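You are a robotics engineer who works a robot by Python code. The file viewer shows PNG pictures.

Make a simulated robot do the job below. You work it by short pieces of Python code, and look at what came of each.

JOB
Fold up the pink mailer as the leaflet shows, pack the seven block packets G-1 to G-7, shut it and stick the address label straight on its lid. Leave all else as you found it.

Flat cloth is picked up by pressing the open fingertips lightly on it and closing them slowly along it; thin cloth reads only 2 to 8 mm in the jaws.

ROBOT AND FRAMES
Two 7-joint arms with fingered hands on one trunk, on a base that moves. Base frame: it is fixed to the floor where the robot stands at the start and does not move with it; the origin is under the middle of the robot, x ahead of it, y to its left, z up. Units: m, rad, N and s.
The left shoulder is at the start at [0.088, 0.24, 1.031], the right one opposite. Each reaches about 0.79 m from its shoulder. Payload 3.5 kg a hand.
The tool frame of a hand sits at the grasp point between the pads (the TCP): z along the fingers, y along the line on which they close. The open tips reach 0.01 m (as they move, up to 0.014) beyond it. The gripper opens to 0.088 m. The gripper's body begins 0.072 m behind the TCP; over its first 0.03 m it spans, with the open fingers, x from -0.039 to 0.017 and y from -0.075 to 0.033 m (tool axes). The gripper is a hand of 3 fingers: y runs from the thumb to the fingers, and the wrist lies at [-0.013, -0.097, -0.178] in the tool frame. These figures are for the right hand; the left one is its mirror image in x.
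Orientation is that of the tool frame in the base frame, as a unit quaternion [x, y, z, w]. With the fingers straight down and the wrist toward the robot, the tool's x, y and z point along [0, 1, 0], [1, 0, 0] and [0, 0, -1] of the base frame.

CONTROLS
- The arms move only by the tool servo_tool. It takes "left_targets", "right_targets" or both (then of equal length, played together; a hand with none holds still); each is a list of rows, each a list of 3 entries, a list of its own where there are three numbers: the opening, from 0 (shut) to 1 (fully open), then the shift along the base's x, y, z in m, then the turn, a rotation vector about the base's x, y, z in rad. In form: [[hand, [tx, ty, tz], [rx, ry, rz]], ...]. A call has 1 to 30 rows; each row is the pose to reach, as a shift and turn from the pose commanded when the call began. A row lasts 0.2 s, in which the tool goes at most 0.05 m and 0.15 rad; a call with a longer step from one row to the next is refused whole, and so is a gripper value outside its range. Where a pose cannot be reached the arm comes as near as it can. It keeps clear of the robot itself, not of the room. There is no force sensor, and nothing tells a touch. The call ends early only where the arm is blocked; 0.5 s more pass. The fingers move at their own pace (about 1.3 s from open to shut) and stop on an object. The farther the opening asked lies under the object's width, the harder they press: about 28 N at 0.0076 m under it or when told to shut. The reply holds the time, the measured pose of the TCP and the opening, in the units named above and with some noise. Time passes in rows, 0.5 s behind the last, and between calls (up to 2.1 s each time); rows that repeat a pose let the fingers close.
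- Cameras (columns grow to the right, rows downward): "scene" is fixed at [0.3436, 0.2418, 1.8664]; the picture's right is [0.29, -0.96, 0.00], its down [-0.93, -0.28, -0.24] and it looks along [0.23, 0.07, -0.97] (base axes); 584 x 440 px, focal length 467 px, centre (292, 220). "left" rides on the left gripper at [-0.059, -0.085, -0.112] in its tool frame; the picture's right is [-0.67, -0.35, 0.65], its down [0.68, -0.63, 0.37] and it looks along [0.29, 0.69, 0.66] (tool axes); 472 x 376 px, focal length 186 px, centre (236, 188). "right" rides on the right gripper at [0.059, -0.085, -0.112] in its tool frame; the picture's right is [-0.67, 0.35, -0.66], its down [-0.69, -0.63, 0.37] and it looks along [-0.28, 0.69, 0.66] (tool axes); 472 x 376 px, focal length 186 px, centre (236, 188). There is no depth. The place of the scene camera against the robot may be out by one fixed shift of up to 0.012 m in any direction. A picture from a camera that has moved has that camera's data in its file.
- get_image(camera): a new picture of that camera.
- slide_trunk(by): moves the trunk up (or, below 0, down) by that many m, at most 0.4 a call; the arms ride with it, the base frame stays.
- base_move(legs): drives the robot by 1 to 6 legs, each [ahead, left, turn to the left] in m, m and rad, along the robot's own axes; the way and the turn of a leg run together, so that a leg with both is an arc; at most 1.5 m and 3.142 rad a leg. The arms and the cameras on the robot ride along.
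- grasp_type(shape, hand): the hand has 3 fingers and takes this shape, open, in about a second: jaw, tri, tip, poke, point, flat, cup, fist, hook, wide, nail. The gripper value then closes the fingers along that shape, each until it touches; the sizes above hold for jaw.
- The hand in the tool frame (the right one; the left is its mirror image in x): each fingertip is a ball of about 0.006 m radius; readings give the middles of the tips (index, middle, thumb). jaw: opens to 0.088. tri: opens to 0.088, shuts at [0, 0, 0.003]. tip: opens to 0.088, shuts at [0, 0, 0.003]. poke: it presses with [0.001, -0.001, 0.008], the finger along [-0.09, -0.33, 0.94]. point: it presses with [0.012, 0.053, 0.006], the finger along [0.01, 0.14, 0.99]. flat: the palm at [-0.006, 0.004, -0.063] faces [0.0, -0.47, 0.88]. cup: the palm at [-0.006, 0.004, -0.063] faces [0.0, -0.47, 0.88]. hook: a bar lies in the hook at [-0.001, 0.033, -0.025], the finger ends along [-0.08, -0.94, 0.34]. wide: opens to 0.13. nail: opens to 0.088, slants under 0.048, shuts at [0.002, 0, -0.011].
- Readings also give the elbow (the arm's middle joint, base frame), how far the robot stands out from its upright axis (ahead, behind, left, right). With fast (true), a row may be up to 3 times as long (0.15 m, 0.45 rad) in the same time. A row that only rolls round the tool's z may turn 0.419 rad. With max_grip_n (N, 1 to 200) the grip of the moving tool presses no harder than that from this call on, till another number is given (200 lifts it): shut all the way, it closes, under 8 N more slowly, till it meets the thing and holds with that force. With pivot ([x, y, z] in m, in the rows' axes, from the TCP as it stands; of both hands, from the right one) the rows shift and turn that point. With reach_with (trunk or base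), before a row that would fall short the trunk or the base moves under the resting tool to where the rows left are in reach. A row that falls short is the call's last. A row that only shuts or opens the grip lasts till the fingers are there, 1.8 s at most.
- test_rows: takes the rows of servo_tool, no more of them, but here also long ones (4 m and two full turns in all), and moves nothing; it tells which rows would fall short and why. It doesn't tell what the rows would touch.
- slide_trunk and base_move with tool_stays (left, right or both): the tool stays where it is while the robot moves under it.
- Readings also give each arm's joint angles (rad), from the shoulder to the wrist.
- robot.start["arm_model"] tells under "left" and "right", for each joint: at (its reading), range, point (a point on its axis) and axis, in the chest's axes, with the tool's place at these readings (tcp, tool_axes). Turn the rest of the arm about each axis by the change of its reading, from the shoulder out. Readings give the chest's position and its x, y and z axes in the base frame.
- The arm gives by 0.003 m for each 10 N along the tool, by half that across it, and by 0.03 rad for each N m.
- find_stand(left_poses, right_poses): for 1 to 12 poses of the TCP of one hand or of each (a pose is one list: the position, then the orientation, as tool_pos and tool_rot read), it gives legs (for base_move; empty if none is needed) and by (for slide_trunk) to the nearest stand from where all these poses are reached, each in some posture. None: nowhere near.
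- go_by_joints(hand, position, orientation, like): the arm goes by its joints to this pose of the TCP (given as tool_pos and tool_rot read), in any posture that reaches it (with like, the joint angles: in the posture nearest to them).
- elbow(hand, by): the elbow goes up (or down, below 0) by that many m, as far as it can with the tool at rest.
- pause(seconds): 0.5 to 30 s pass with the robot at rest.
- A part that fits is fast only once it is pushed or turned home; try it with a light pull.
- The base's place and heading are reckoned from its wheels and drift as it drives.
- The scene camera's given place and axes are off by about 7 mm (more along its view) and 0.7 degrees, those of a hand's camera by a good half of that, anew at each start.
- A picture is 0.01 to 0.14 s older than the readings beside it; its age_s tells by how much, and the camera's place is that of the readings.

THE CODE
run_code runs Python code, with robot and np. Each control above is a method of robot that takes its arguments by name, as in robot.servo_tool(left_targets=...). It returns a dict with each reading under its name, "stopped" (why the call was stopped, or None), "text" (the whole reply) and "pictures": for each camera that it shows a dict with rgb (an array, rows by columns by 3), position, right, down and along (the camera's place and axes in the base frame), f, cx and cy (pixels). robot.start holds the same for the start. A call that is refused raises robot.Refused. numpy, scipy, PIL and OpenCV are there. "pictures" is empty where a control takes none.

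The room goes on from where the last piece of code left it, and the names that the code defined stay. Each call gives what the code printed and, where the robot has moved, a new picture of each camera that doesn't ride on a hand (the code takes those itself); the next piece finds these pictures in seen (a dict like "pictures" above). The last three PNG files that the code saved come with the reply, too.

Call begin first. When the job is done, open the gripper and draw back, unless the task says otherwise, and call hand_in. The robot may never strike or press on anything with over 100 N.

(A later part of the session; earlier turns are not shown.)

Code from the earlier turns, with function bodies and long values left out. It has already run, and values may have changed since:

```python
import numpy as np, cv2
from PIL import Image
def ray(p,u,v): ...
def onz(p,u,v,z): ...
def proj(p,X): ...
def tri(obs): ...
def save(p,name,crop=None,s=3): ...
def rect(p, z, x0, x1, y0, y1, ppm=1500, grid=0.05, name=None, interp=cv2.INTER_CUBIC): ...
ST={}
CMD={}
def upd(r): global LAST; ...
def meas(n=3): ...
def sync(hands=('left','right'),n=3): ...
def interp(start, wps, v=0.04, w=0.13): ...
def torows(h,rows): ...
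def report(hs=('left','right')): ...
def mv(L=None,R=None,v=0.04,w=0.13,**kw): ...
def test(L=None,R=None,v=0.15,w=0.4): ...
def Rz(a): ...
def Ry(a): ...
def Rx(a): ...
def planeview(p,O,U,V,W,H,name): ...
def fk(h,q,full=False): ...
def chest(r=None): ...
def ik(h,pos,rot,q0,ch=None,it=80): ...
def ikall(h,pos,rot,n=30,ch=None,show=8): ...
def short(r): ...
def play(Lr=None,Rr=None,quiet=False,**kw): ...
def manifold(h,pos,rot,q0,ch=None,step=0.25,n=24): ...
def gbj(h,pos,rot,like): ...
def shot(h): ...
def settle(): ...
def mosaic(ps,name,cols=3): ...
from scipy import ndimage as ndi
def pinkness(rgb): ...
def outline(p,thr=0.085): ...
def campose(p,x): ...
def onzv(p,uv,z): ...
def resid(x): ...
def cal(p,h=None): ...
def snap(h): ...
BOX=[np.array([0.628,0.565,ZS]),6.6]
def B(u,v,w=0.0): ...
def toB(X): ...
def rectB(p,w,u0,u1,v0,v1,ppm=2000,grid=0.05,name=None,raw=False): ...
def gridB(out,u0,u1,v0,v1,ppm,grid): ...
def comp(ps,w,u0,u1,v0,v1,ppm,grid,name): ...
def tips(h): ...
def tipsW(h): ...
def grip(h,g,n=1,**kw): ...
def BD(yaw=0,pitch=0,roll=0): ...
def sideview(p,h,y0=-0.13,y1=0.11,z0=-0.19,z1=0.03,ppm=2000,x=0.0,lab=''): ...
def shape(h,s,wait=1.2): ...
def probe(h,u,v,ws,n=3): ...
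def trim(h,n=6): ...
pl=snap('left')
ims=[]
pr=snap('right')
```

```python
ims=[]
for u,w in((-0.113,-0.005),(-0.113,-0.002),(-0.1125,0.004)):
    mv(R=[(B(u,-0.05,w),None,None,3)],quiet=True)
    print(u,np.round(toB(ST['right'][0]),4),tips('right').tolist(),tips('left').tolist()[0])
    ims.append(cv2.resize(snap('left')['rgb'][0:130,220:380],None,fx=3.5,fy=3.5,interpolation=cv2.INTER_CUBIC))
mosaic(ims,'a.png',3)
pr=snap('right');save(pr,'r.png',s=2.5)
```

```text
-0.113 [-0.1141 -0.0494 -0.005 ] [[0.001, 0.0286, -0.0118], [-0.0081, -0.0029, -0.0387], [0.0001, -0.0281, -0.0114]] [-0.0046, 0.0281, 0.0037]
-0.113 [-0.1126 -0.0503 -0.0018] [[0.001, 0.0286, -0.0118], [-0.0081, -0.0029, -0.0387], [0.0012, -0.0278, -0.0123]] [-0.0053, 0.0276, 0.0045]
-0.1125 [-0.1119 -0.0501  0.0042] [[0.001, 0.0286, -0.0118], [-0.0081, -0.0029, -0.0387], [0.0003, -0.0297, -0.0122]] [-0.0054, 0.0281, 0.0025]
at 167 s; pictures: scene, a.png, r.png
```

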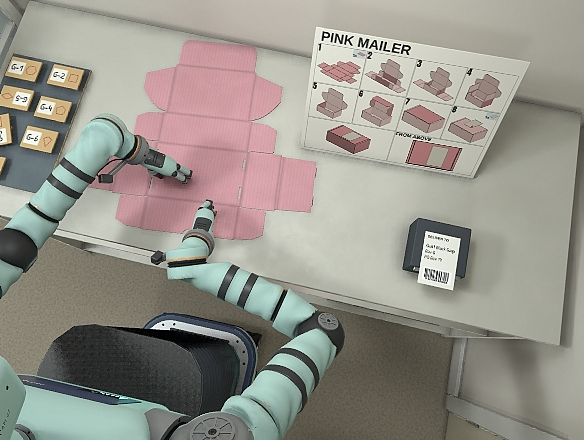

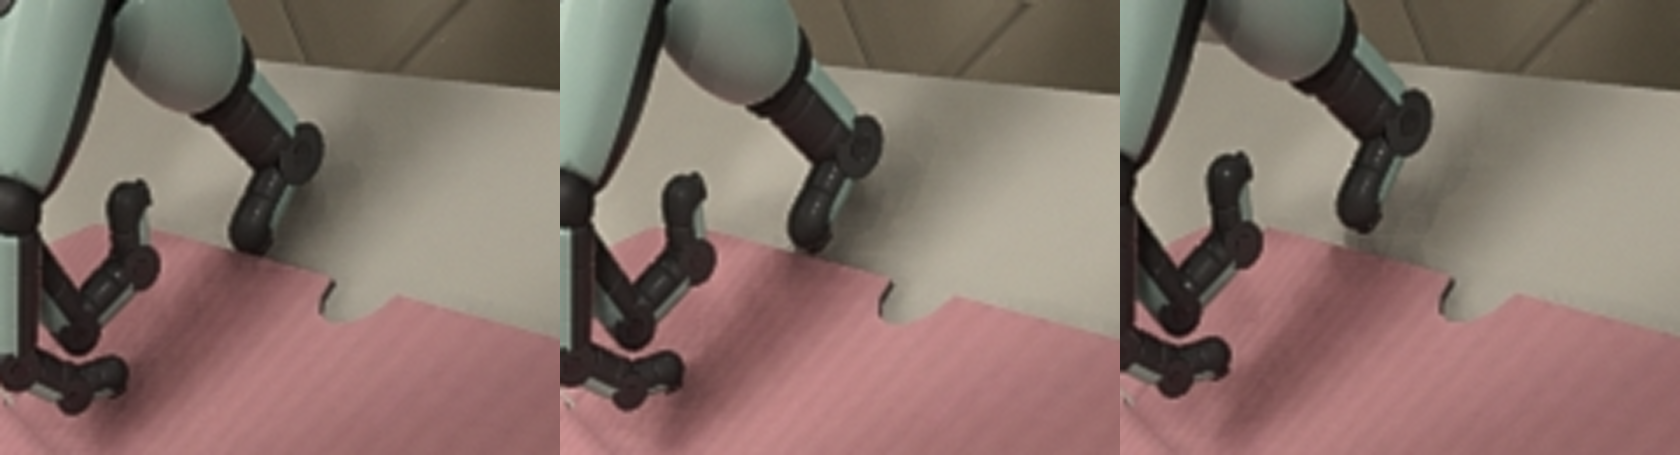

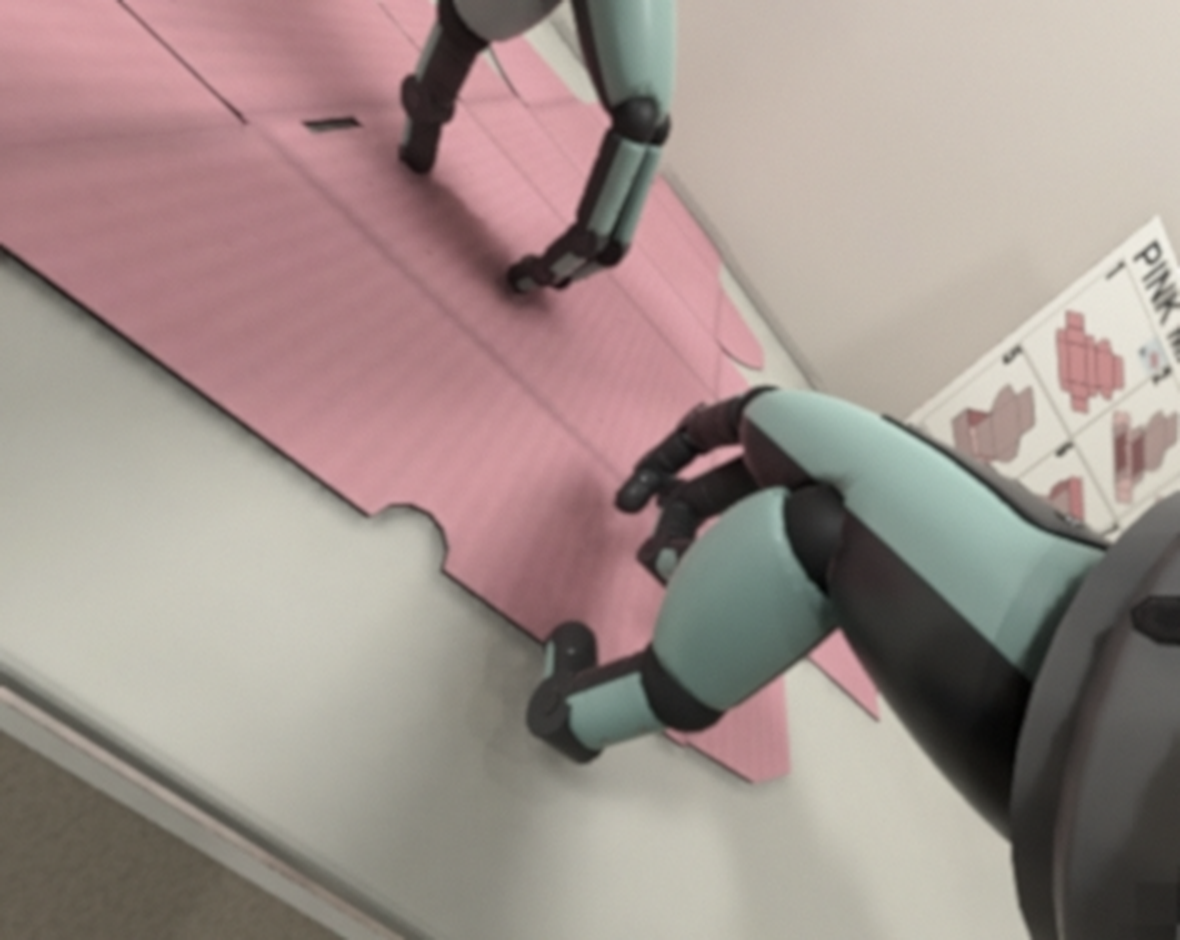

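```python
mv(R=[(B(-0.12,-0.05,0.08),),(B(-0.10,-0.30,0.15),BD(0))],L=[(B(-0.015,0.06,0.03),None,None,2),(B(-0.05,0.30,0.15),BD(-45))],quiet=True)
a_,b_=0.0683,0.1115
# each panel: parent, hinge origin (2D in parent), outward dir (2D in parent), polygon in (out, lateral)
def sym(l): return l+[(x,-y) for x,y in l[::-1]]
PAN={'base':(None,None,None,[(a_,b_),(a_,-b_),(-a_,-b_),(-a_,b_)]),
 'front':('base',(-a_,0),(-1,0),sym([(0,.1096),(.081,.1096),(.081,.0105),(.074,.0075),(.071,0)])),
 'back':('base',(a_,0),(1,0),sym([(0,.1096),(.0817,.1096)])),
 'lid':('back',(.0817,0),(1,0),sym([(0,.102),(.134,.102)])),
 'tuck':('lid',(.134,0),(1,0),sym([(0,.0977),(.058,.0965),(.070,.091),(.0754,.079)]))}
ear=[(0,.004),(.062,.004),(.065,.007),(.065,.064),(.04,.077),(0,.079)]
dust=[(0,.002),(.015,.005),(.035,.016),(.055,.035),(.072,.06),(.072,.102),(0,.127)]
for s,n in((1,'L'),(-1,'R')):
    PAN['out'+n]=('base',(0,s*b_),(0,s),sym([(0,.069),(.083,.0703)]))
    PAN['sp'+n]=('out'+n,(.083,0),(1,0),sym([(0,.066),(.0066,.066)]))
    PAN['in'+n]=('sp'+n,(.0066,0),(1,0),sym([(0,.066),(.079,.063),(.079,.048),(.0813,.047),(.0813,.026),(.079,.025)]))
    PAN['fe'+n]=('front',(0,-s*.1096),(0,-s),[(x,s*y) for x,y in ear])
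    PAN['be'+n]=('back',(0,s*.1096),(0,s),[(x,-s*y) for x,y in ear])
    PAN['du'+n]=('lid',(0,s*.102),(0,s),[(x,-s*y) for x,y in dust])
ANG={k:0.0 for k in PAN if k!='base'}
def frames(ang=None,box=None,tilt=(0,0)):
    ang={**ANG,**(ang or {})};box=box or BOX
    F={'base':(np.array(box[0],float),(Rz(box[1])*Ry(tilt[0])*Rx(tilt[1])).as_matrix())}
    for k,(par,o,d,poly) in PAN.items():
        if par is None: continue
        P,M=F[par];th=np.radians(ang[k]);d3=np.array([d[0],d[1],0.]);l3=np.array([-d[1],d[0],0.]);n3=np.array([0,0,1.])
        F[k]=(P+M@np.array([o[0],o[1],0]),M@np.c_[d3*np.cos(th)+n3*np.sin(th),l3,n3*np.cos(th)-d3*np.sin(th)])
    return F
def polys(ang=None,box=None,tilt=(0,0)):
    F=frames(ang,box,tilt);return {k:F[k][0]+np.array(PAN[k][3])@F[k][1][:,:2].T for k in PAN}
def overlay(p,name=None,ang=None,box=None,s=3,crop=None,tilt=(0,0),only=None,pts=None):
    im=cv2.resize(p['rgb'],None,fx=s,fy=s,interpolation=cv2.INTER_CUBIC)
    for k,P in polys(ang,box,tilt).items():
        if only and k not in only: continue
        for i in range(len(P)):
            X=P[i]+np.linspace(0,1,12)[:,None]*(P[(i+1)%len(P)]-P[i]);X=X[(X-p['position'])@p['along']>0.02]
            if len(X)>1: cv2.polylines(im,[np.round(proj(p,X)*s*16-8).astype(np.int32)],False,(0,90,255),1,cv2.LINE_AA,4)
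    if pts is not None:
        for X in pts: cv2.circle(im,tuple(np.round(proj(p,X)*s).astype(int).tolist()),3,(255,255,0),1)
    if crop: im=im[int(crop[1]*s):int(crop[3]*s),int(crop[0]*s):int(crop[2]*s)]
    if name: Image.fromarray(im).save(name)
    return im
def render(p,PP,s=2):
    H,W=p['rgb'].shape[:2];m=np.zeros((H*s,W*s),np.uint8)
    for k,P in PP.items():
        z=(P-p['position'])@p['along'];Q=[]
        for i in range(len(P)):
            j=(i+1)%len(P)
            if z[i]>.02: Q.append(P[i])
            if (z[i]>.02)!=(z[j]>.02): Q.append(P[i]+(P[j]-P[i])*(.02-z[i])/(z[j]-z[i]))
        if len(Q)>2: cv2.fillPoly(m,[np.round(proj(p,np.array(Q))*s*16-8).astype(np.int32)],255,cv2.LINE_8,4)
    return cv2.resize(m,(W,H),interpolation=cv2.INTER_AREA)/255.
def masks(p):
    a=p['rgb'].astype(float);k=pinkness(p['rgb'])
    pk=np.clip((k-0.045)/0.07,0,1)*(a[...,0]>60)
    rob=((k<-0.035)&(a[...,1]>a[...,0]+8))|((a.max(2)<95)&(k<0.13))
    rob=ndi.binary_dilation(ndi.binary_closing(ndi.binary_opening(rob,iterations=1),iterations=2),iterations=2)
    return pk,~rob
def fit(ps,keys,box=True,sig=(4,1.2),apply=True,tilt=False):
    M=[masks(p) for p in ps];x=np.array([ANG[k] for k in keys]+([BOX[0][0]*1000,BOX[0][1]*1000,BOX[1]] if box else []),float);nk=len(keys);xi=x.copy()
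    def un(x): return dict(zip(keys,x[:nk])),([np.array([x[nk]/1000,x[nk+1]/1000,BOX[0][2]]),x[nk+2]] if box else BOX)
    for sg in sig:
        def res(x):
            PP=polys(*un(x));return np.concatenate([cv2.GaussianBlur((render(p,PP,3)-pk)*ok,(0,0),sg)[::2,::2].ravel() for p,(pk,ok) in zip(ps,M)]+[(x-xi)*0.003])
        lam=1e-2;r=res(x)
        for it in range(12):
            st=np.array([1.0]*nk+([1,1,.3] if box else []))
            J=np.stack([(res(x+np.eye(len(x))[i]*st[i])-res(x-np.eye(len(x))[i]*st[i]))/(2*st[i]) for i in range(len(x))],1)
            A=J.T@J;g=J.T@r;ok=False
            for t in range(5):
                dx=-np.linalg.solve(A+lam*np.diag(np.diag(A))+1e-6*np.eye(len(x)),g);dx*=min(1,15/np.abs(dx).max());r2=res(x+dx)
                if r2@r2<r@r: x=x+dx;r=r2;lam/=3;ok=True;break
                lam*=6
            if not ok or np.abs(dx).max()<0.1: break
    an,bx=un(x)
    print('fit',{k:round(float(v),1) for k,v in an.items()},np.round(bx[0],4),round(bx[1],2),'cost %.0f'%(r@r))
    if apply: ANG.update(an);BOX[:]=bx
    return an,bx
BOX[0][2]=0.7835
ps=snap('scene');pl=snap('left');pr=snap('right')
import time;t=time.time();fit([ps,pl,pr],[]);print(time.time()-t)
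overlay(ps,'a.png',crop=(50,20,350,280),s=4);overlay(pl,'l.png',s=2.5);
```

```text
fit {} [0.6391 0.563  0.7835] 9.87 cost 1665
1.3109807968139648
at 170 s; pictures: scene, a.png, l.png
```

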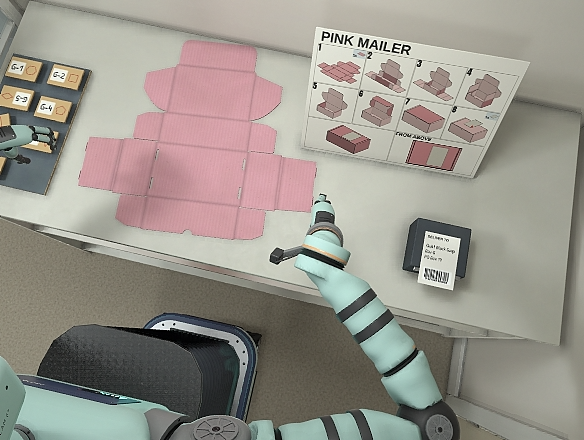

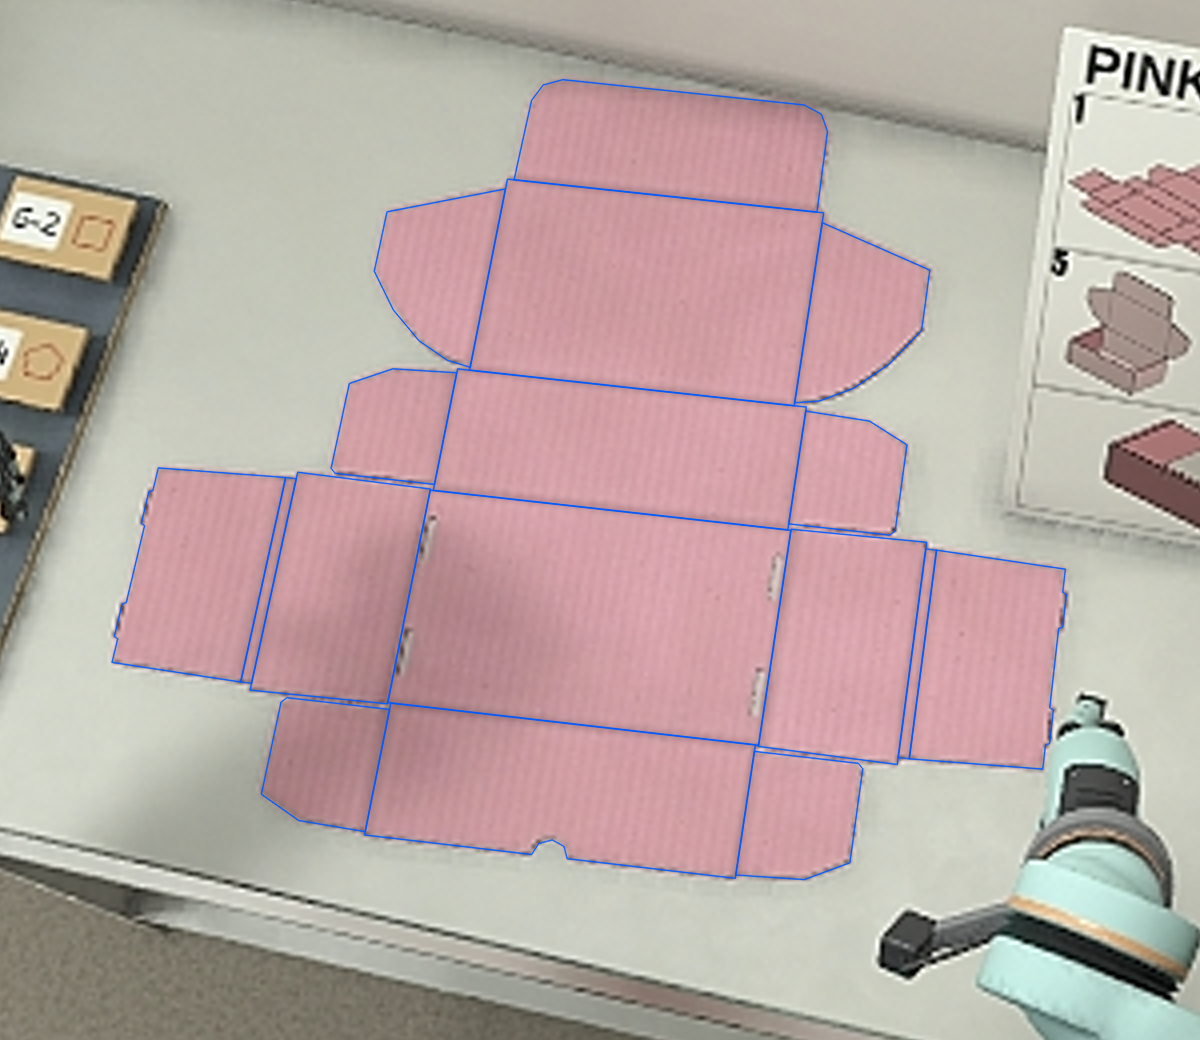

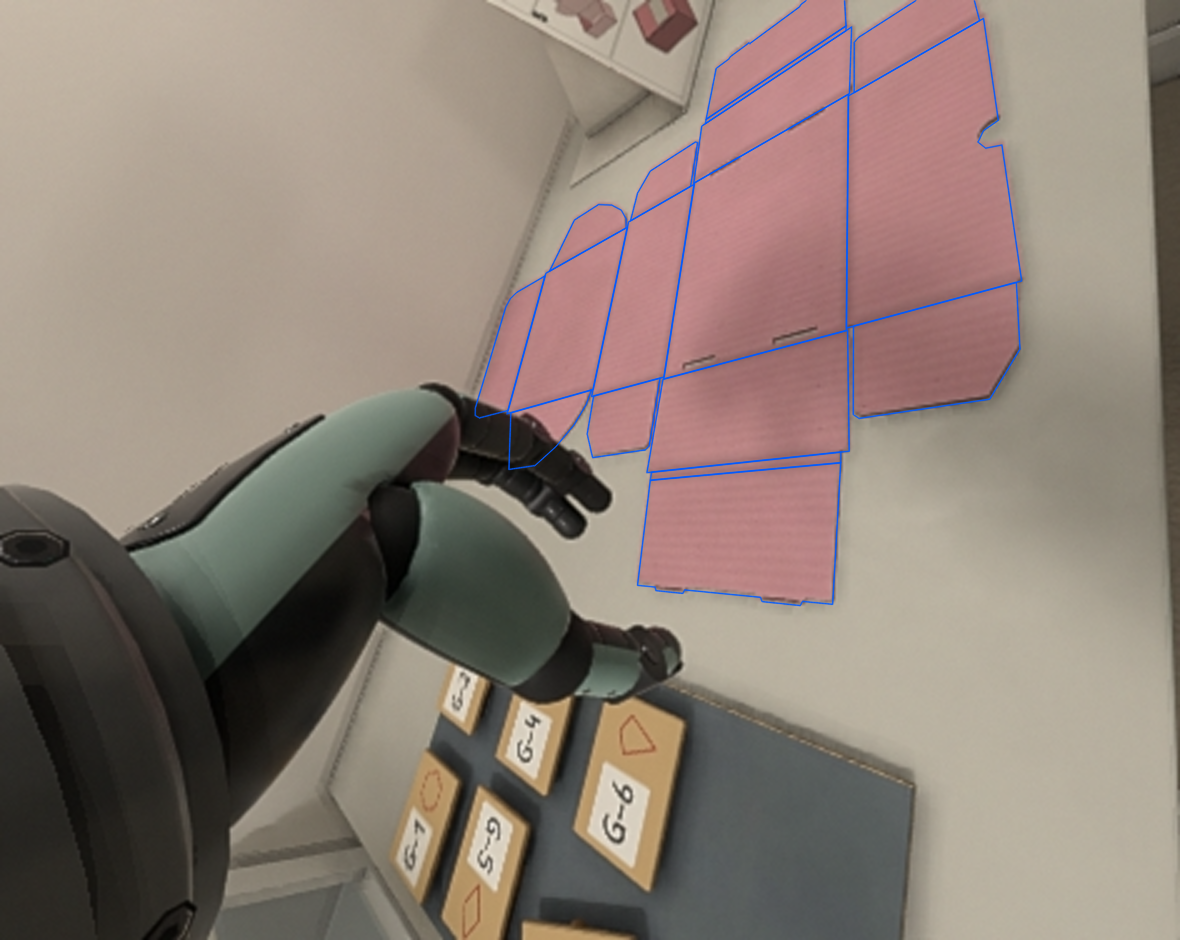

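```python
TAB=[np.array([0.4353,0.5427,0.7835]),3.4]
def T(u,v,w=0.0): return TAB[0]+Rz(TAB[1]).apply([u,v,w])
def toT(X): return Rz(TAB[1]).inv().apply(np.asarray(X)-TAB[0])
print('box in table frame',toT(BOX[0]))
shape('right','jaw')
r=upd(robot.base_move(legs=[[-0.11,0.0,0.0]]));print(r['stopped'],r['robot x, y, heading']);sync(n=8)
mv(L=[(B(-0.06,0.20,0.12),BD(-45),0.5)],R=[(B(-0.06,-0.20,0.12),BD(45),0.5)])
settle();ps=snap('scene');pl=snap('left');pr=snap('right')
print(fit([ps],[],apply=False)[1],fit([pl],[],apply=False)[1],fit([pr],[],apply=False)[1])
test(L=[(B(-0.04,0.15,0.006),)],R=[(B(-0.04,-0.15,0.006),)])
```

```text
box in table frame [0.20468169 0.00817699 0.        ]
None [-0.03, 0.5118, 0.076]
left pos [0.5429 0.7492 0.9034] err mm [-2.8 -0.6 -0.1] rot err [-0.001  0.002 -0.003] w 0.0452
right pos [0.6122 0.3549 0.9024] err mm [-2.1 -0.8 -1.1] rot err [ 0.007  0.002 -0.001] w 0.0427
fit {} [0.6396 0.5631 0.7835] 9.83 cost 723
fit {} [0.64   0.5606 0.7835] 9.75 cost 473
fit {} [0.6409 0.5614 0.7835] 9.83 cost 702
[array([0.63962956, 0.56305553, 0.7835    ]), np.float64(9.83187057977843)] [array([0.63999294, 0.56059595, 0.7835    ]), np.float64(9.745527124380999)] [array([0.64092747, 0.56138136, 0.7835    ]), np.float64(9.829149291009776)]
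1 rows: every row is in reach
left fingertips at the last pose, as now bent (base frame): [[0.594, 0.683, 0.787], [0.602, 0.695, 0.787], [0.55, 0.72, 0.787]]
right fingertips at the last pose, as now bent (base frame): [[0.637, 0.433, 0.786], [0.648, 0.425, 0.786], [0.609, 0.384, 0.786]]
at 183 s; pictures: scene
```

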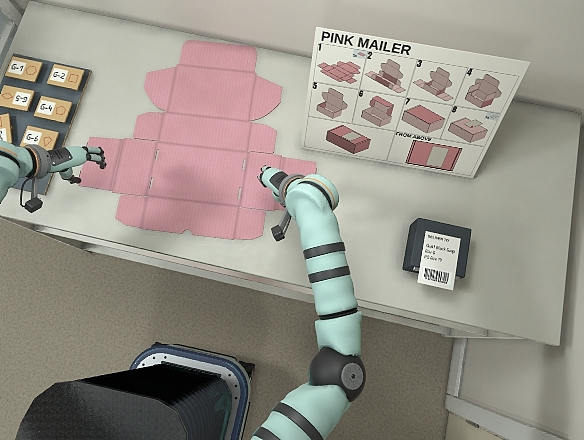

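```python
BOX[0][1]=0.5615
def trim2(n=8):
    m=meas(n)
    for h in m:
        print(h,'trim',np.round((m[h][0]-CMD[h][0])*1000,1),np.round((m[h][1]*CMD[h][1].inv()).as_rotvec(),4));CMD[h][0]=m[h][0];CMD[h][1]=m[h][1]
mv(L=[(B(-0.02,0.15,0.025),)],R=[(B(-0.02,-0.15,0.025),)],quiet=True);trim2()
mv(L=[(B(-0.02,0.15,0.0075),None,None,3)],R=[(B(-0.02,-0.15,0.0075),None,None,3)])
BOX[:]=[T(0.105,-0.015),3.4]
mv(L=[(B(-0.02,0.15,0.0075),BD(-45))],R=[(B(-0.02,-0.15,0.0075),BD(45))],v=0.01)
mv(L=[(B(-0.02,0.15,0.03),None,None,2),(B(-0.04,0.25,0.12),)],R=[(B(-0.02,-0.15,0.03),None,None,2),(B(-0.04,-0.25,0.12),)])
settle();ps=snap('scene');pl=snap('left');pr=snap('right')
fit([ps,pl,pr],['front']);print(toT(BOX[0]))
overlay(pl,'l.png',s=2.5);
```

```text
left trim [ 0.3  0.5 -0.1] [-0.0009  0.0018 -0.0035]
right trim [ 0.7 -1.4 -1.6] [ 0.0044  0.0007 -0.0006]
left pos [0.5934 0.7056 0.7921] err mm [-0.3 -0.3  1.1] rot err [0. 0. 0.] w 0.0452
right pos [0.6442 0.411  0.7931] err mm [-0.9  0.7  2.1] rot err [ 0.  0. -0.] w 0.0427
left pos [0.5117 0.6825 0.7919] err mm [-0.4 -0.   0.9] rot err [ 0.004 -0.005 -0.002] w 0.0443
right pos [0.5284 0.3829 0.7934] err mm [-1.5 -0.1  2.4] rot err [ 0.001 -0.003  0.005] w 0.0435
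left pos [0.4861 0.7799 0.9039] err mm [-0.1 -1.2  0.4] rot err [ 0.003 -0.003  0.   ] w 0.0442
right pos [0.5148 0.2832 0.905 ] err mm [-1.1  1.2  1.5] rot err [-0.003 -0.001  0.002] w 0.0435
fit {'front': 1.8} [0.6274 0.5616 0.7835] 13.1 cost 1673
[0.19285536 0.00748524 0.        ]
at 196 s; pictures: scene, l.png
```

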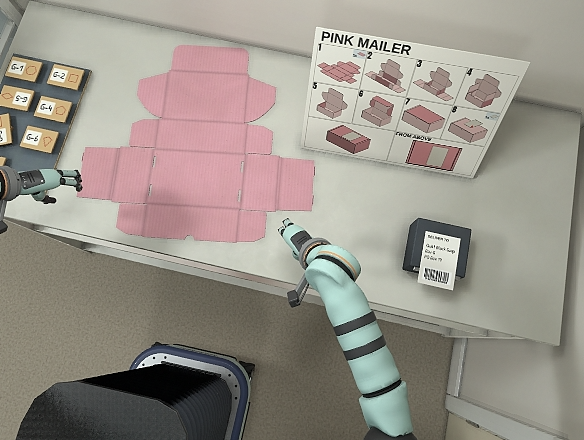

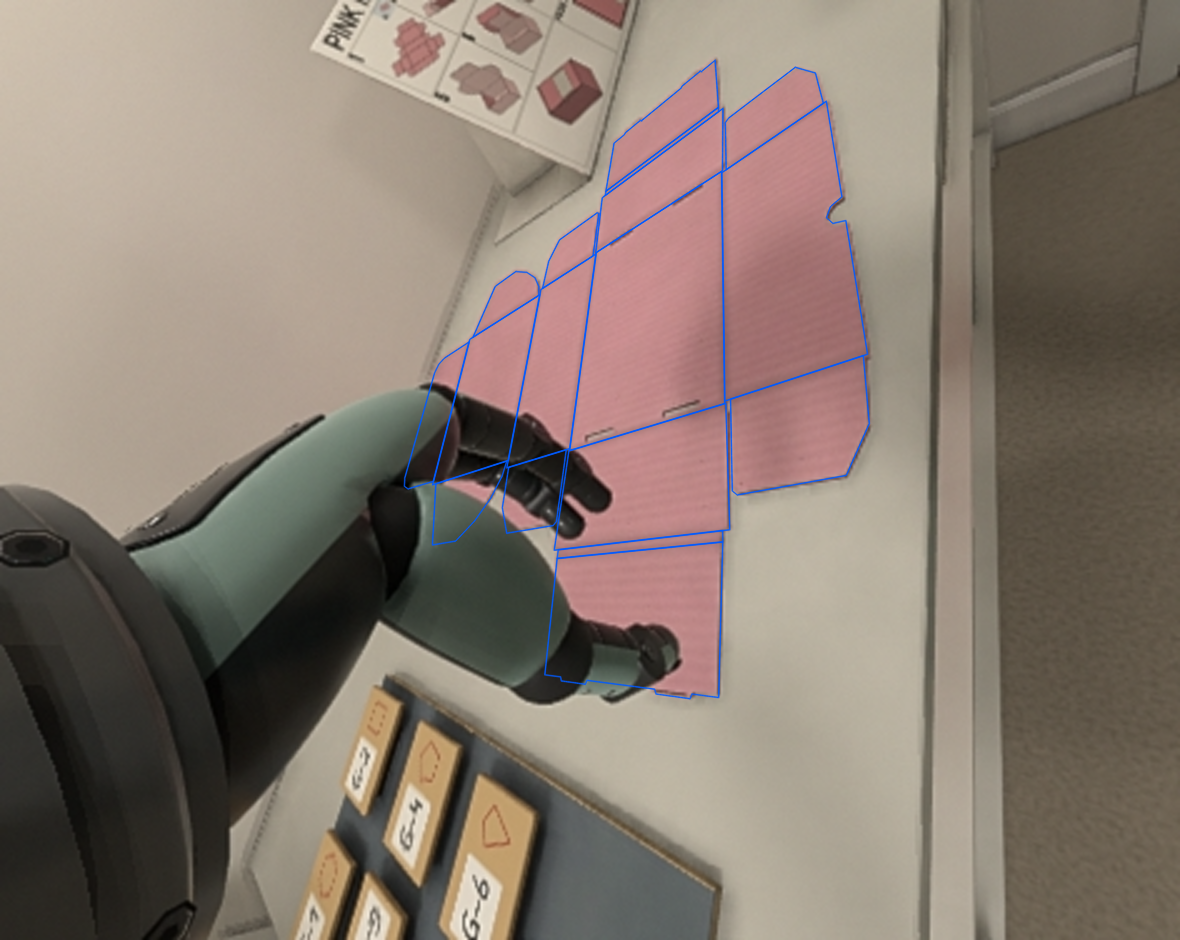

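```python
def at(X,rot,tp): return np.asarray(X)-rot.apply(tp)
shape('left','flat',0);shape('right','flat',1.5)
print(tips('left'),tips('right'))
tl=tips('left')[1].copy();tr=tips('right')[1].copy()
rl,rr=BD(-25,8),BD(15,8)
mv(L=[(at(B(0.0,0.15,0.03),rl,tl),rl)],R=[(at(B(0.0,-0.15,0.03),rr,tr),rr)])
for w in(0.010,0.008,0.006,0.005,0.004,0.003):
    mv(L=[(at(B(0.0,0.15,w),rl,tl),rl)],R=[(at(B(0.0,-0.15,w),rr,tr),rr)],quiet=True);settle()
    print(w,np.round(toB(tipsW('left'))[:2,2]*1000,1),np.round(toB(tipsW('right'))[:2,2]*1000,1),tips('left')[:2].tolist(),tips('right')[:2].tolist())
report()
pl=snap('left');save(pl,'l.png',s=2)
```

```text
[[-0.0097  0.0806 -0.0202]
 [ 0.0088  0.0885 -0.0161]
 [-0.0344  0.048  -0.04  ]] [[ 0.0098  0.081  -0.021 ]
 [-0.009   0.0884 -0.0158]
 [ 0.0342  0.0484 -0.0395]]
left pos [0.5023 0.7157 0.8104] err mm [-1.3 -1.9  0.5] rot err [ 0.003 -0.005 -0.001] w 0.0
right pos [0.5777 0.3804 0.8109] err mm [-0.3 -0.8  0.7] rot err [-0.006  0.002  0.003] w 0.0803
0.01 [17.1 12. ] [16.7 10.7] [[-0.0097, 0.0806, -0.0202], [0.0088, 0.0885, -0.0161]] [[0.0098, 0.081, -0.021], [-0.0093, 0.089, -0.016]]
0.008 [14.1  9. ] [13.5  7.5] [[-0.0097, 0.0806, -0.0202], [0.0088, 0.0885, -0.0161]] [[0.0098, 0.081, -0.021], [-0.0093, 0.089, -0.016]]
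0.006 [12.5  7.4] [12.5  6.5] [[-0.0097, 0.0806, -0.0202], [0.0088, 0.0885, -0.0161]] [[0.0098, 0.081, -0.021], [-0.0093, 0.089, -0.016]]
0.005 [11.3  6.2] [12.3  6.3] [[-0.0097, 0.0806, -0.0202], [0.0088, 0.0885, -0.0161]] [[0.0098, 0.081, -0.021], [-0.0093, 0.089, -0.016]]
0.004 [9.6 4.5] [11.5  5.5] [[-0.0097, 0.0806, -0.0202], [0.0088, 0.0885, -0.0161]] [[0.0098, 0.081, -0.021], [-0.0093, 0.089, -0.016]]
0.003 [9.9 4.6] [10.1  2.9] [[-0.0097, 0.0806, -0.0202], [0.0089, 0.0893, -0.0159]] [[0.0098, 0.081, -0.021], [-0.0091, 0.0876, -0.0146]]
left pos [0.503  0.7164 0.7841] err mm [-0.6 -1.2  1.2] rot err [ 0.003 -0.008 -0.001] w 0.0
right pos [0.5774 0.3835 0.784 ] err mm [-0.6  2.3  0.8] rot err [-0.002 -0.003  0.001] w 0.0803
at 209 s; pictures: scene, l.png
```

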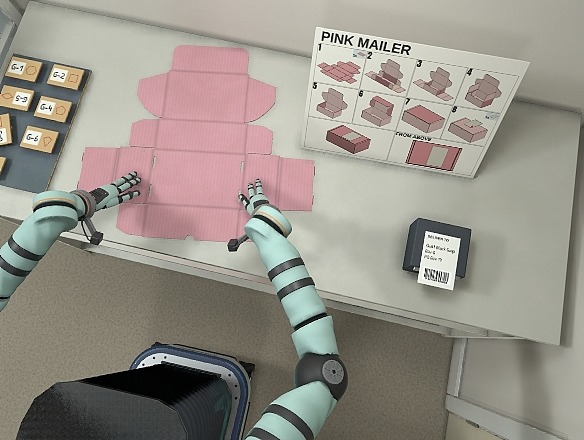

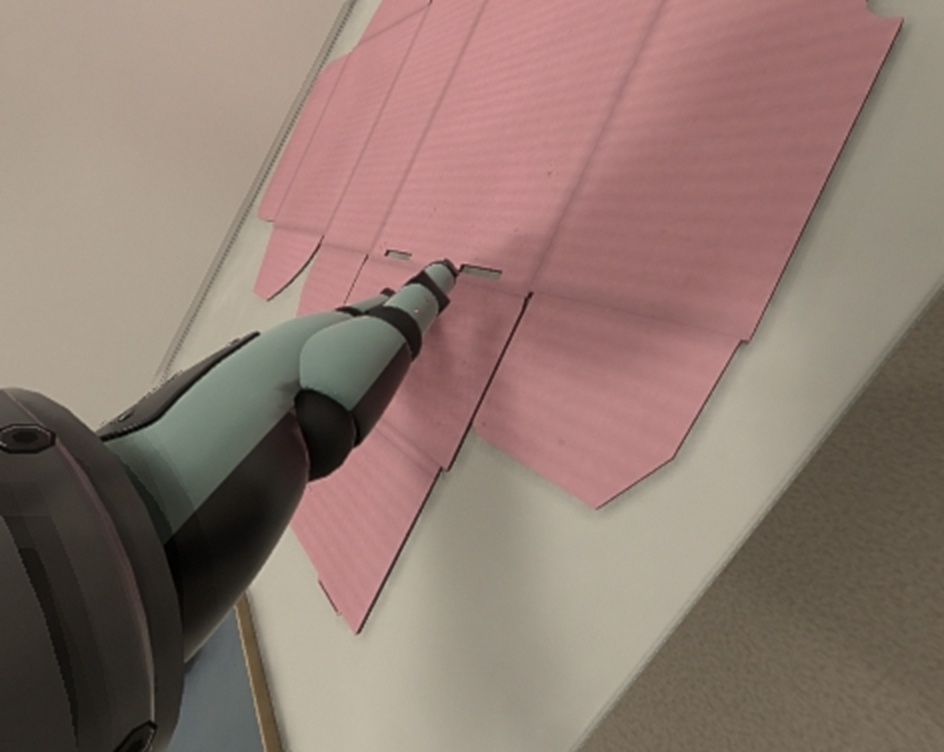

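```python
def dragto(newbox,v=0.008,hands=('left','right')):
    D=Rz(newbox[1]-BOX[1]);a={}
    for h in hands:
        a[h[0].upper()]=[(newbox[0]+D.apply(CMD[h][0]-BOX[0]),D*CMD[h][1])]
    n=int(max(np.linalg.norm(a[h[0].upper()][0][0]-CMD[h][0]) for h in hands)/v)+1
    for k in a: a[k]=[a[k][0]+(None,n)]
    mv(**a);BOX[:]=[np.array(newbox[0]),newbox[1]]
mv(L=[(at(B(0.0,0.15,0.001),rl,tl),rl)],R=[(at(B(0.0,-0.15,0.001),rr,tr),rr)],quiet=True)
dragto([T(0.15,-0.005),8])
fit([snap('scene'),snap('left'),snap('right')],[]);print(toT(BOX[0]))
```

```text
left pos [0.4747 0.7124 0.782 ] err mm [-1.2 -0.6  1.1] rot err [-0.002 -0.003  0.007] w 0.0
right pos [0.5189 0.3725 0.7836] err mm [-1.2  1.2  2.4] rot err [-0.003 -0.001  0.006] w 0.0803
fit {} [0.6264 0.5608 0.7835] 13.18 cost 1111
[0.19180573 0.00673511 0.        ]
at 211 s; pictures: scene
```

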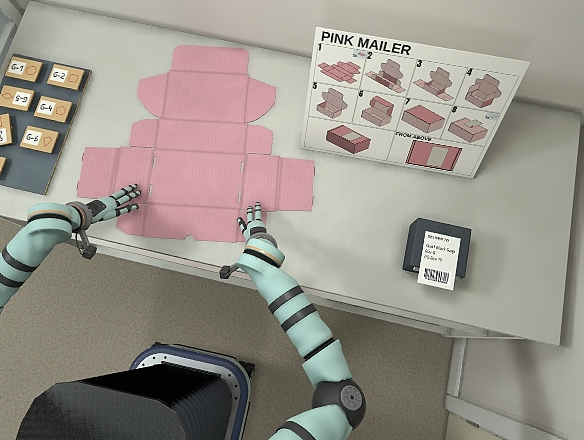

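```python
rl,rr=BD(-35,8),BD(20,8)
mv(L=[(CMD['left'][0]+[0,0,0.02],),(at(B(0.03,0.08,0.02),rl,tl),rl),(at(B(0.03,0.08,-0.004),rl,tl),rl,None,4)],R=[(CMD['right'][0]+[0,0,0.02],),(at(B(0.03,-0.08,0.02),rr,tr),rr),(at(B(0.03,-0.08,-0.004),rr,tr),rr,None,4)])
print(tips('left')[:2].tolist(),tips('right')[:2].tolist(),np.round(toB(tipsW('left'))[:2,2]*1000,1),np.round(toB(tipsW('right'))[:2,2]*1000,1))
dragto([T(0.16,0.0),10])
print(tips('left')[:2].tolist(),tips('right')[:2].tolist())
fit([snap('scene'),snap('left'),snap('right')],[]);print(toT(BOX[0]))
```

```text
left pos [0.5495 0.6713 0.7782] err mm [-1.1  0.5  2.3] rot err [ 0.    -0.013  0.009] w 0.0
right pos [0.5928 0.4484 0.7799] err mm [-1.   0.2  3.7] rot err [ 0.008 -0.016  0.005] w 0.0803
[[-0.0097, 0.0806, -0.0202], [0.0086, 0.0915, -0.0204]] [[0.0098, 0.081, -0.021], [-0.0089, 0.0904, -0.016]] [4.4 3.3] [7.4 1.3]
left pos [0.5271 0.666  0.7789] err mm [ 1.6 -0.2  3. ] rot err [-0.004 -0.018  0.006] w 0.0
right pos [0.5552 0.4443 0.7792] err mm [-1.   2.8  3. ] rot err [-0.002 -0.005  0.004] w 0.0803
[[-0.0099, 0.0808, -0.0214], [0.008, 0.0895, -0.0173]] [[0.0098, 0.081, -0.021], [-0.0087, 0.091, -0.0201]]
fit {} [0.6253 0.5616 0.7835] 13.3 cost 1117
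[0.19076352 0.00763113 0.        ]
at 215 s; pictures: scene
```

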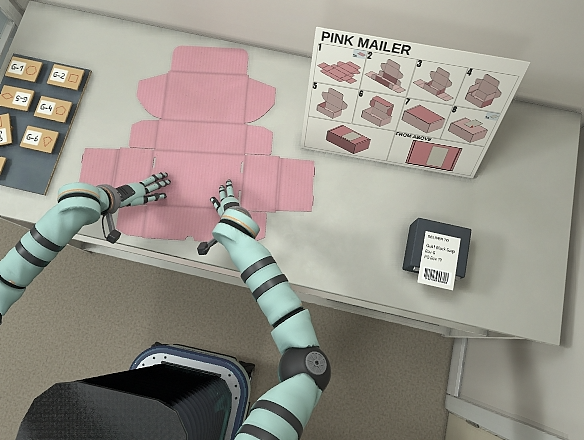

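```python
mv(L=[(CMD['left'][0]+[0,0,0.02],None,None,2),(B(-0.02,0.2,0.08),BD(-10,5))],R=[(CMD['right'][0]+[0,0,0.02],None,None,2),(B(-0.02,-0.2,0.08),BD(0,5))],quiet=True)
shape('left','nail',0);shape('right','nail',1.0)
mv(L=[(None,None,0.4)],R=[(None,None,0.4)],quiet=True);settle()
print(tips('left'),tips('right'))
nl=np.array([-0.001,0.0235,-0.0113]);nr=np.array([0.001,0.0235,-0.0113])
rl,rr=BD(-10,5),BD(0,5)
mv(L=[(at(B(0.082,0.21,0.03),rl,nl),rl)],R=[(at(B(0.082,-0.205,0.03),rr,nr),rr)]);trim2()
pl=snap('left');pr=snap('right');mosaic([overlay(pl,s=2),overlay(pr,s=2)],'a.png',2)
```

```text
[[-0.001   0.0231 -0.0112]
 [ 0.0084 -0.0031 -0.0398]
 [-0.0016 -0.0243 -0.0108]] [[ 0.0013  0.0229 -0.0099]
 [-0.0073 -0.003  -0.0398]
 [ 0.0011 -0.024  -0.0118]]
STOPPED: None ['right hand out of reach, approached as far as the arm can: row 2 (row 2: the arm is stretched; short by 0.01 m and 0.0 rad)'] (rows from 0 of 3)
left pos [0.6085 0.7735 0.8248] err mm [ 0.  0. -0.] rot err [-0.  0. -0.] w 0.0346
right pos [0.6975 0.3712 0.8289] err mm [ 0.1  0.  -0. ] rot err [ 0.     0.001 -0.   ] w 0.0341
Traceback (most recent call last):
  File "code31", line 8, in <module>
    mv(L=[(at(B(0.082,0.21,0.03),rl,nl),rl)],R=[(at(B(0.082,-0.205,0.03),rr,nr),rr)]);trim2()
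    ~~^^^^^^^^^^^^^^^^^^^^^^^^^^^^^^^^^^^^^^^^^^^^^^^^^^^^^^^^^^^^^^^^^^^^^^^^^^^^^^^
  File "code6", line 64, in mv
    return play(interp(CMD['left'],L,v,w) if L else None, interp(CMD['right'],R,v,w) if R else None,**kw)
  File "code10", line 52, in play
    raise RuntimeError('move fell short')
RuntimeError: move fell short
at 225 s; pictures: scene
```

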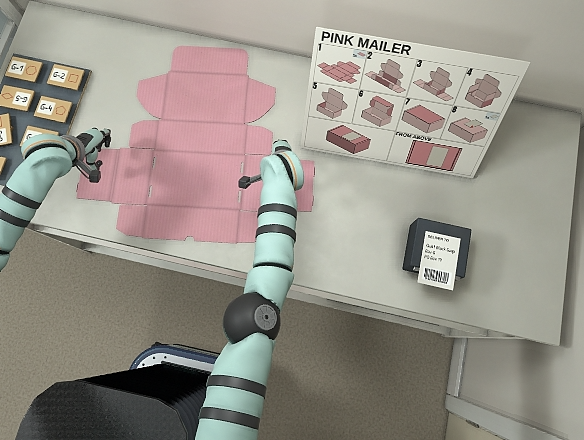

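```python
r=upd(robot.slide_trunk(by=-0.09,tool_stays='both'));print(r['stopped'],short(r),r['chest position'],r['trunk travel left (down, up)'],r['left_elbow'],r['right_elbow']);sync(n=6)
mv(L=[(at(B(0.082,0.21,0.03),rl,nl),rl)],R=[(at(B(0.082,-0.205,0.03),rr,nr),rr)]);trim2()
print(LAST['left_elbow'],LAST['right_elbow'])
pl=snap('left');pr=snap('right');mosaic([overlay(pl,s=2),overlay(pr,s=2)],'a.png',2)
```

```text
None [] [0.0137, 0.5154, 1.0775] [-0.157, 0.298] [0.2719, 0.8517, 0.897] [0.3644, 0.1972, 0.9972]
left pos [0.6322 0.7824 0.8052] err mm [-0.1 -2.1  0.9] rot err [-0.     0.    -0.001] w 0.0346
right pos [0.7287 0.3751 0.8042] err mm [-0.   0.7 -0.1] rot err [-0.001  0.001  0.005] w 0.0341
left trim [-0.  -2.2  0.7] [-0.0004  0.0005 -0.001 ]
right trim [ 0.1  0.7 -0.1] [0.0017 0.0013 0.0047]
[0.2773, 0.8527, 0.903] [0.3769, 0.2504, 0.9985]
at 235 s; pictures: scene, a.png
```

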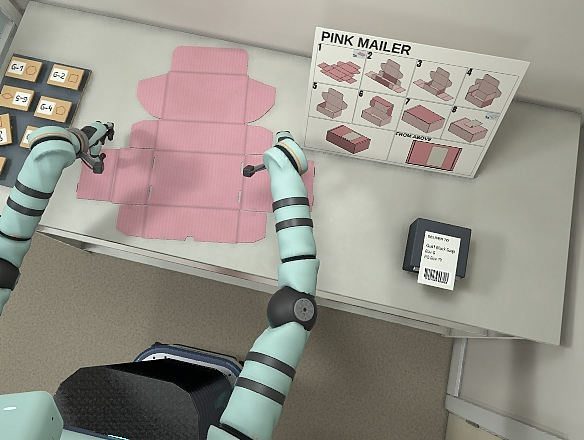

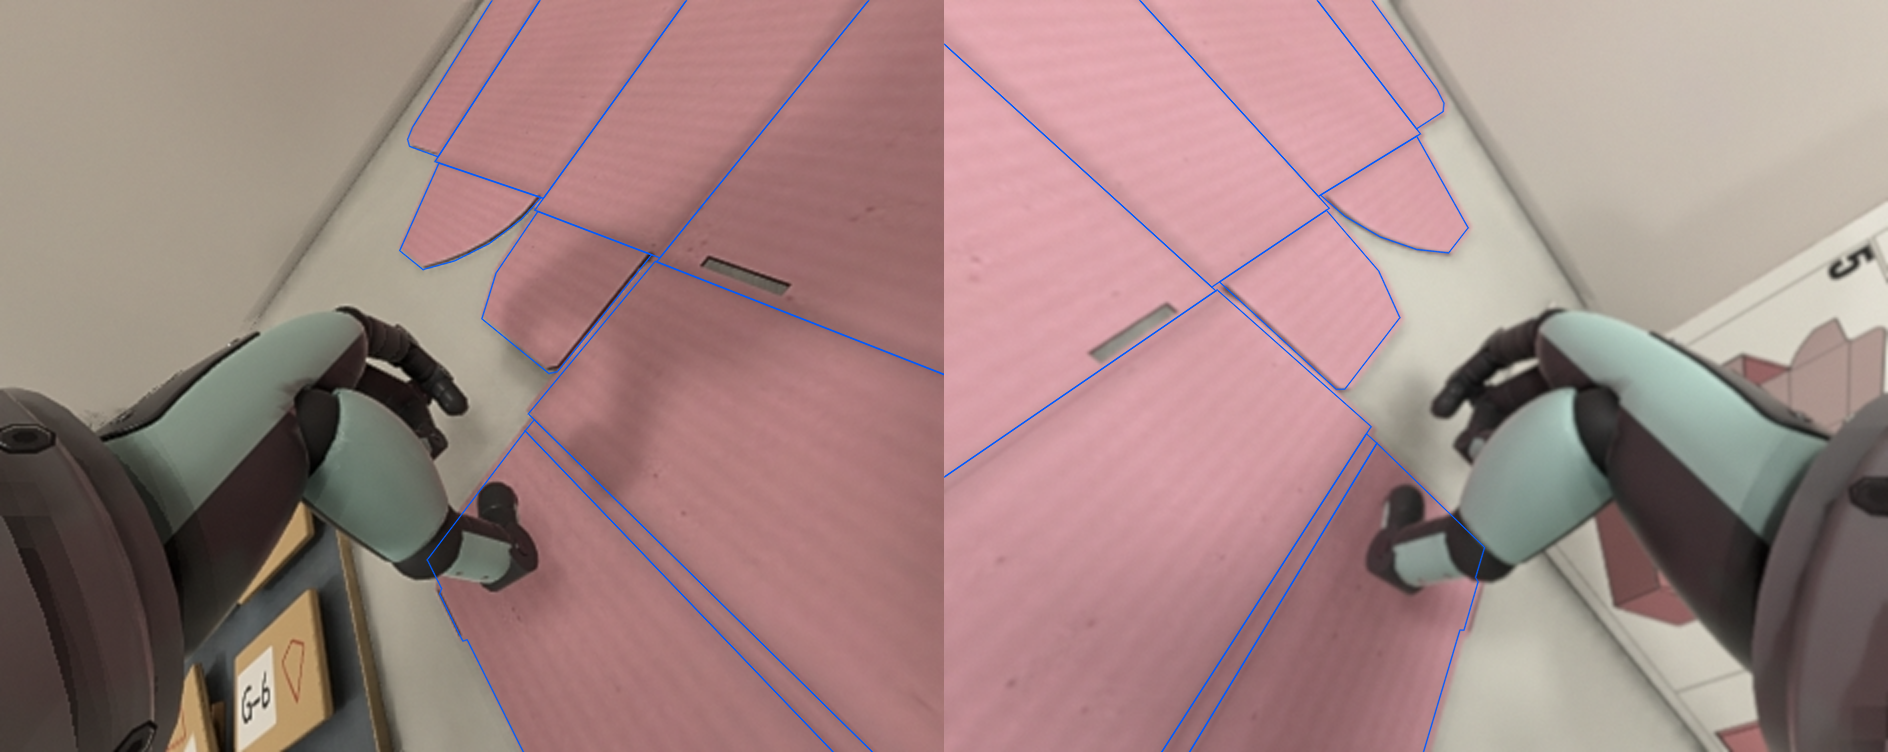

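```python
def touchdown(hs,fing=0,step=0.001,maxn=10,extra=0.0005):
    t0={h:tips(h)[fing].copy() for h in hs};act=list(hs)
    for i in range(maxn):
        mv(**{h[0].upper():[(CMD[h][0]-[0,0,step],)] for h in act},quiet=True)
        for h in list(act):
            if np.abs(tips(h)[fing]-t0[h]).max()>1e-6: act.remove(h);print(h,'touch at tip w',np.round(toB(CMD[h][0]+CMD[h][1].apply(t0[h])),4))
        if not act: break
    if act: print('no touch',act)
    if extra: mv(**{h[0].upper():[(CMD[h][0]-[0,0,extra],)] for h in hs},quiet=True)
mv(L=[(at(B(0.082,0.21,0.009),rl,nl),rl,None,2)],R=[(at(B(0.082,-0.205,0.009),rr,nr),rr,None,2)],quiet=True);settle()
touchdown(('left','right'),maxn=7,extra=0)
mv(L=[(CMD['left'][0]+Rz(BOX[1]).apply([-0.0095,0,0]),None,None,2)],R=[(CMD['right'][0]+Rz(BOX[1]).apply([-0.0095,0,0]),None,None,2)],quiet=True)
dragto([T(0.15,0.01),7])
fit([snap('scene'),snap('left'),snap('right')],[]);print(toT(BOX[0]))
pl=snap('left');pr=snap('right');mosaic([overlay(pl,s=2),overlay(pr,s=2)],'a.png',2)
```

```text
right touch at tip w [ 0.0813 -0.2047  0.0007]
no touch ['left']
left pos [0.6062 0.7828 0.7785] err mm [-0.3  1.7  2.2] rot err [ 0.001 -0.002  0.001] w 0.0347
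right pos [0.6569 0.3617 0.7786] err mm [-0.4 -1.3  2.3] rot err [-0.001 -0.007 -0.   ] w 0.0351
fit {} [0.5875 0.5595 0.7835] 7.41 cost 1643
[0.15296906 0.00771371 0.        ]
at 246 s; pictures: scene, a.png
```

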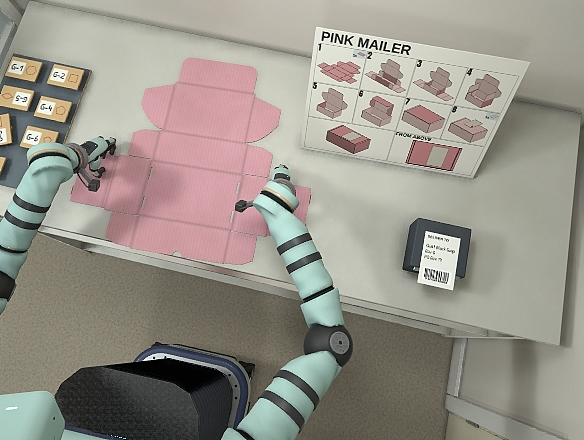

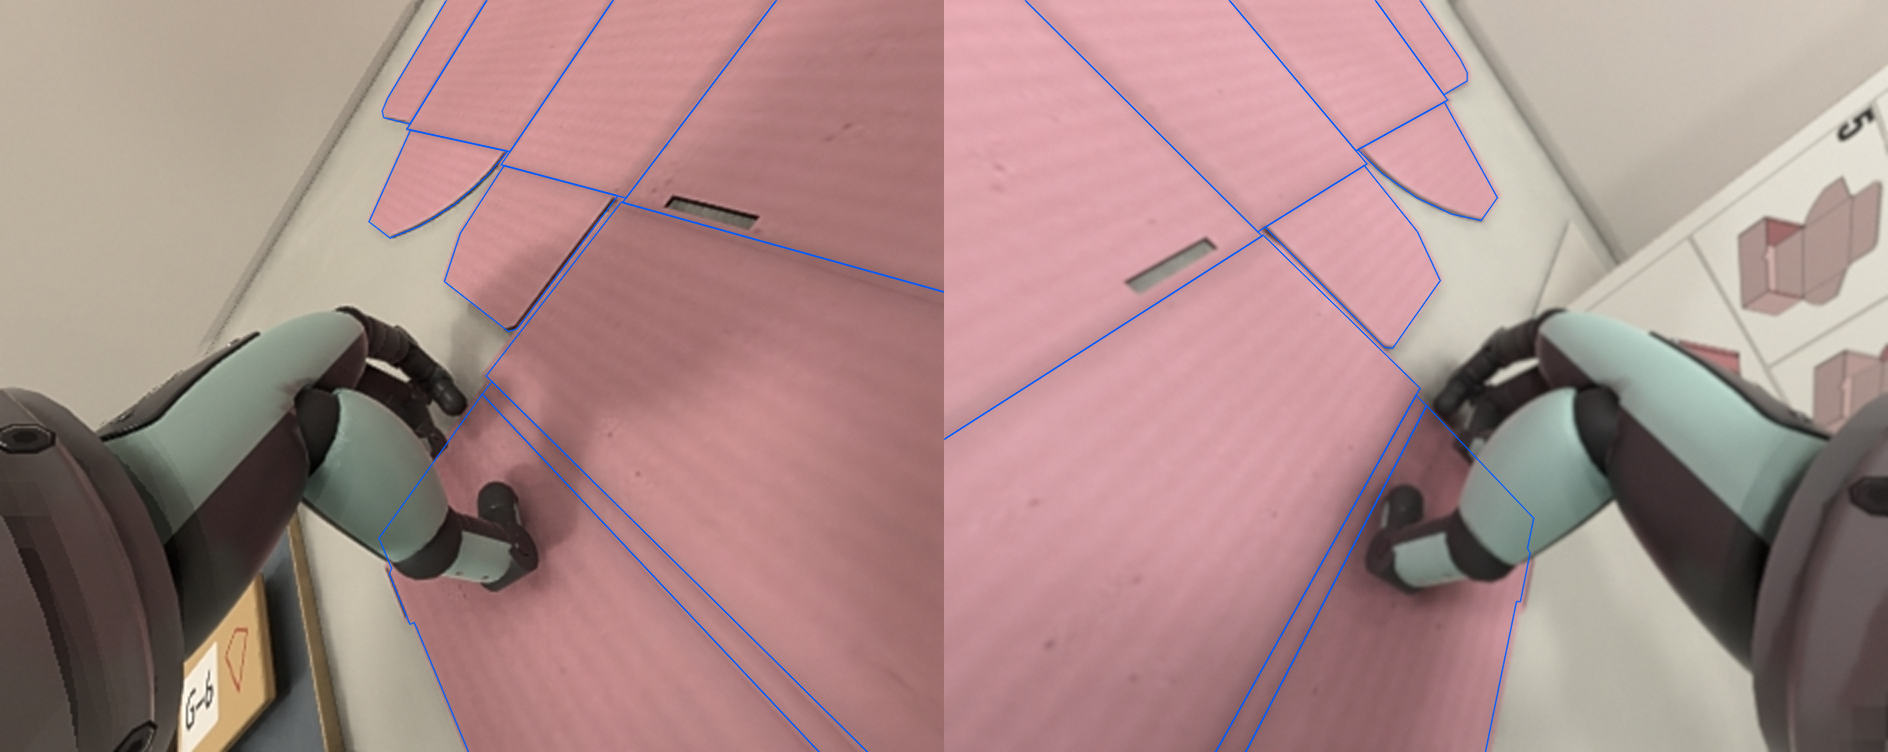

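```python
mv(L=[(CMD['left'][0]+[0,0,0.001],)],R=[(CMD['right'][0]+[0,0,0.001],)],quiet=True)
dragto([T(0.10,0.005),3.0])
mv(L=[(CMD['left'][0]+[0.004,0,0.0],),(CMD['left'][0]+[0.006,0,0.03],),(B(0.0,0.22,0.10),BD(-45))],R=[(CMD['right'][0]+[0.004,0,0.0],),(CMD['right'][0]+[0.006,0,0.03],),(B(-0.06,-0.2,0.10),BD(15))])
settle();ps=snap('scene');pl=snap('left');pr=snap('right')
fit([ps,pl,pr],['front']);print(toT(BOX[0]))
mosaic([overlay(pl,s=2),overlay(pr,s=2)],'a.png',2)
```

```text
left pos [0.5709 0.7745 0.7774] err mm [0.1 1.3 0.1] rot err [-0.004 -0.001  0.005] w 0.0345
right pos [0.5894 0.3517 0.7783] err mm [ 0.1 -0.6  1. ] rot err [-0.005 -0.001 -0.002] w 0.0348
left pos [0.5222 0.7732 0.8831] err mm [-1.1 -0.1 -0.4] rot err [ 0.005 -0.002 -0.002] w 0.0358
right pos [0.4859 0.3503 0.884 ] err mm [ 0.5 -0.5  0.5] rot err [-0.002 -0.003 -0.006] w 0.0347
fit {'front': 3.5} [0.5332 0.5571 0.7835] 3.01 cost 1536
[0.09854684 0.0085622  0.        ]
at 251 s; pictures: scene, a.png
```

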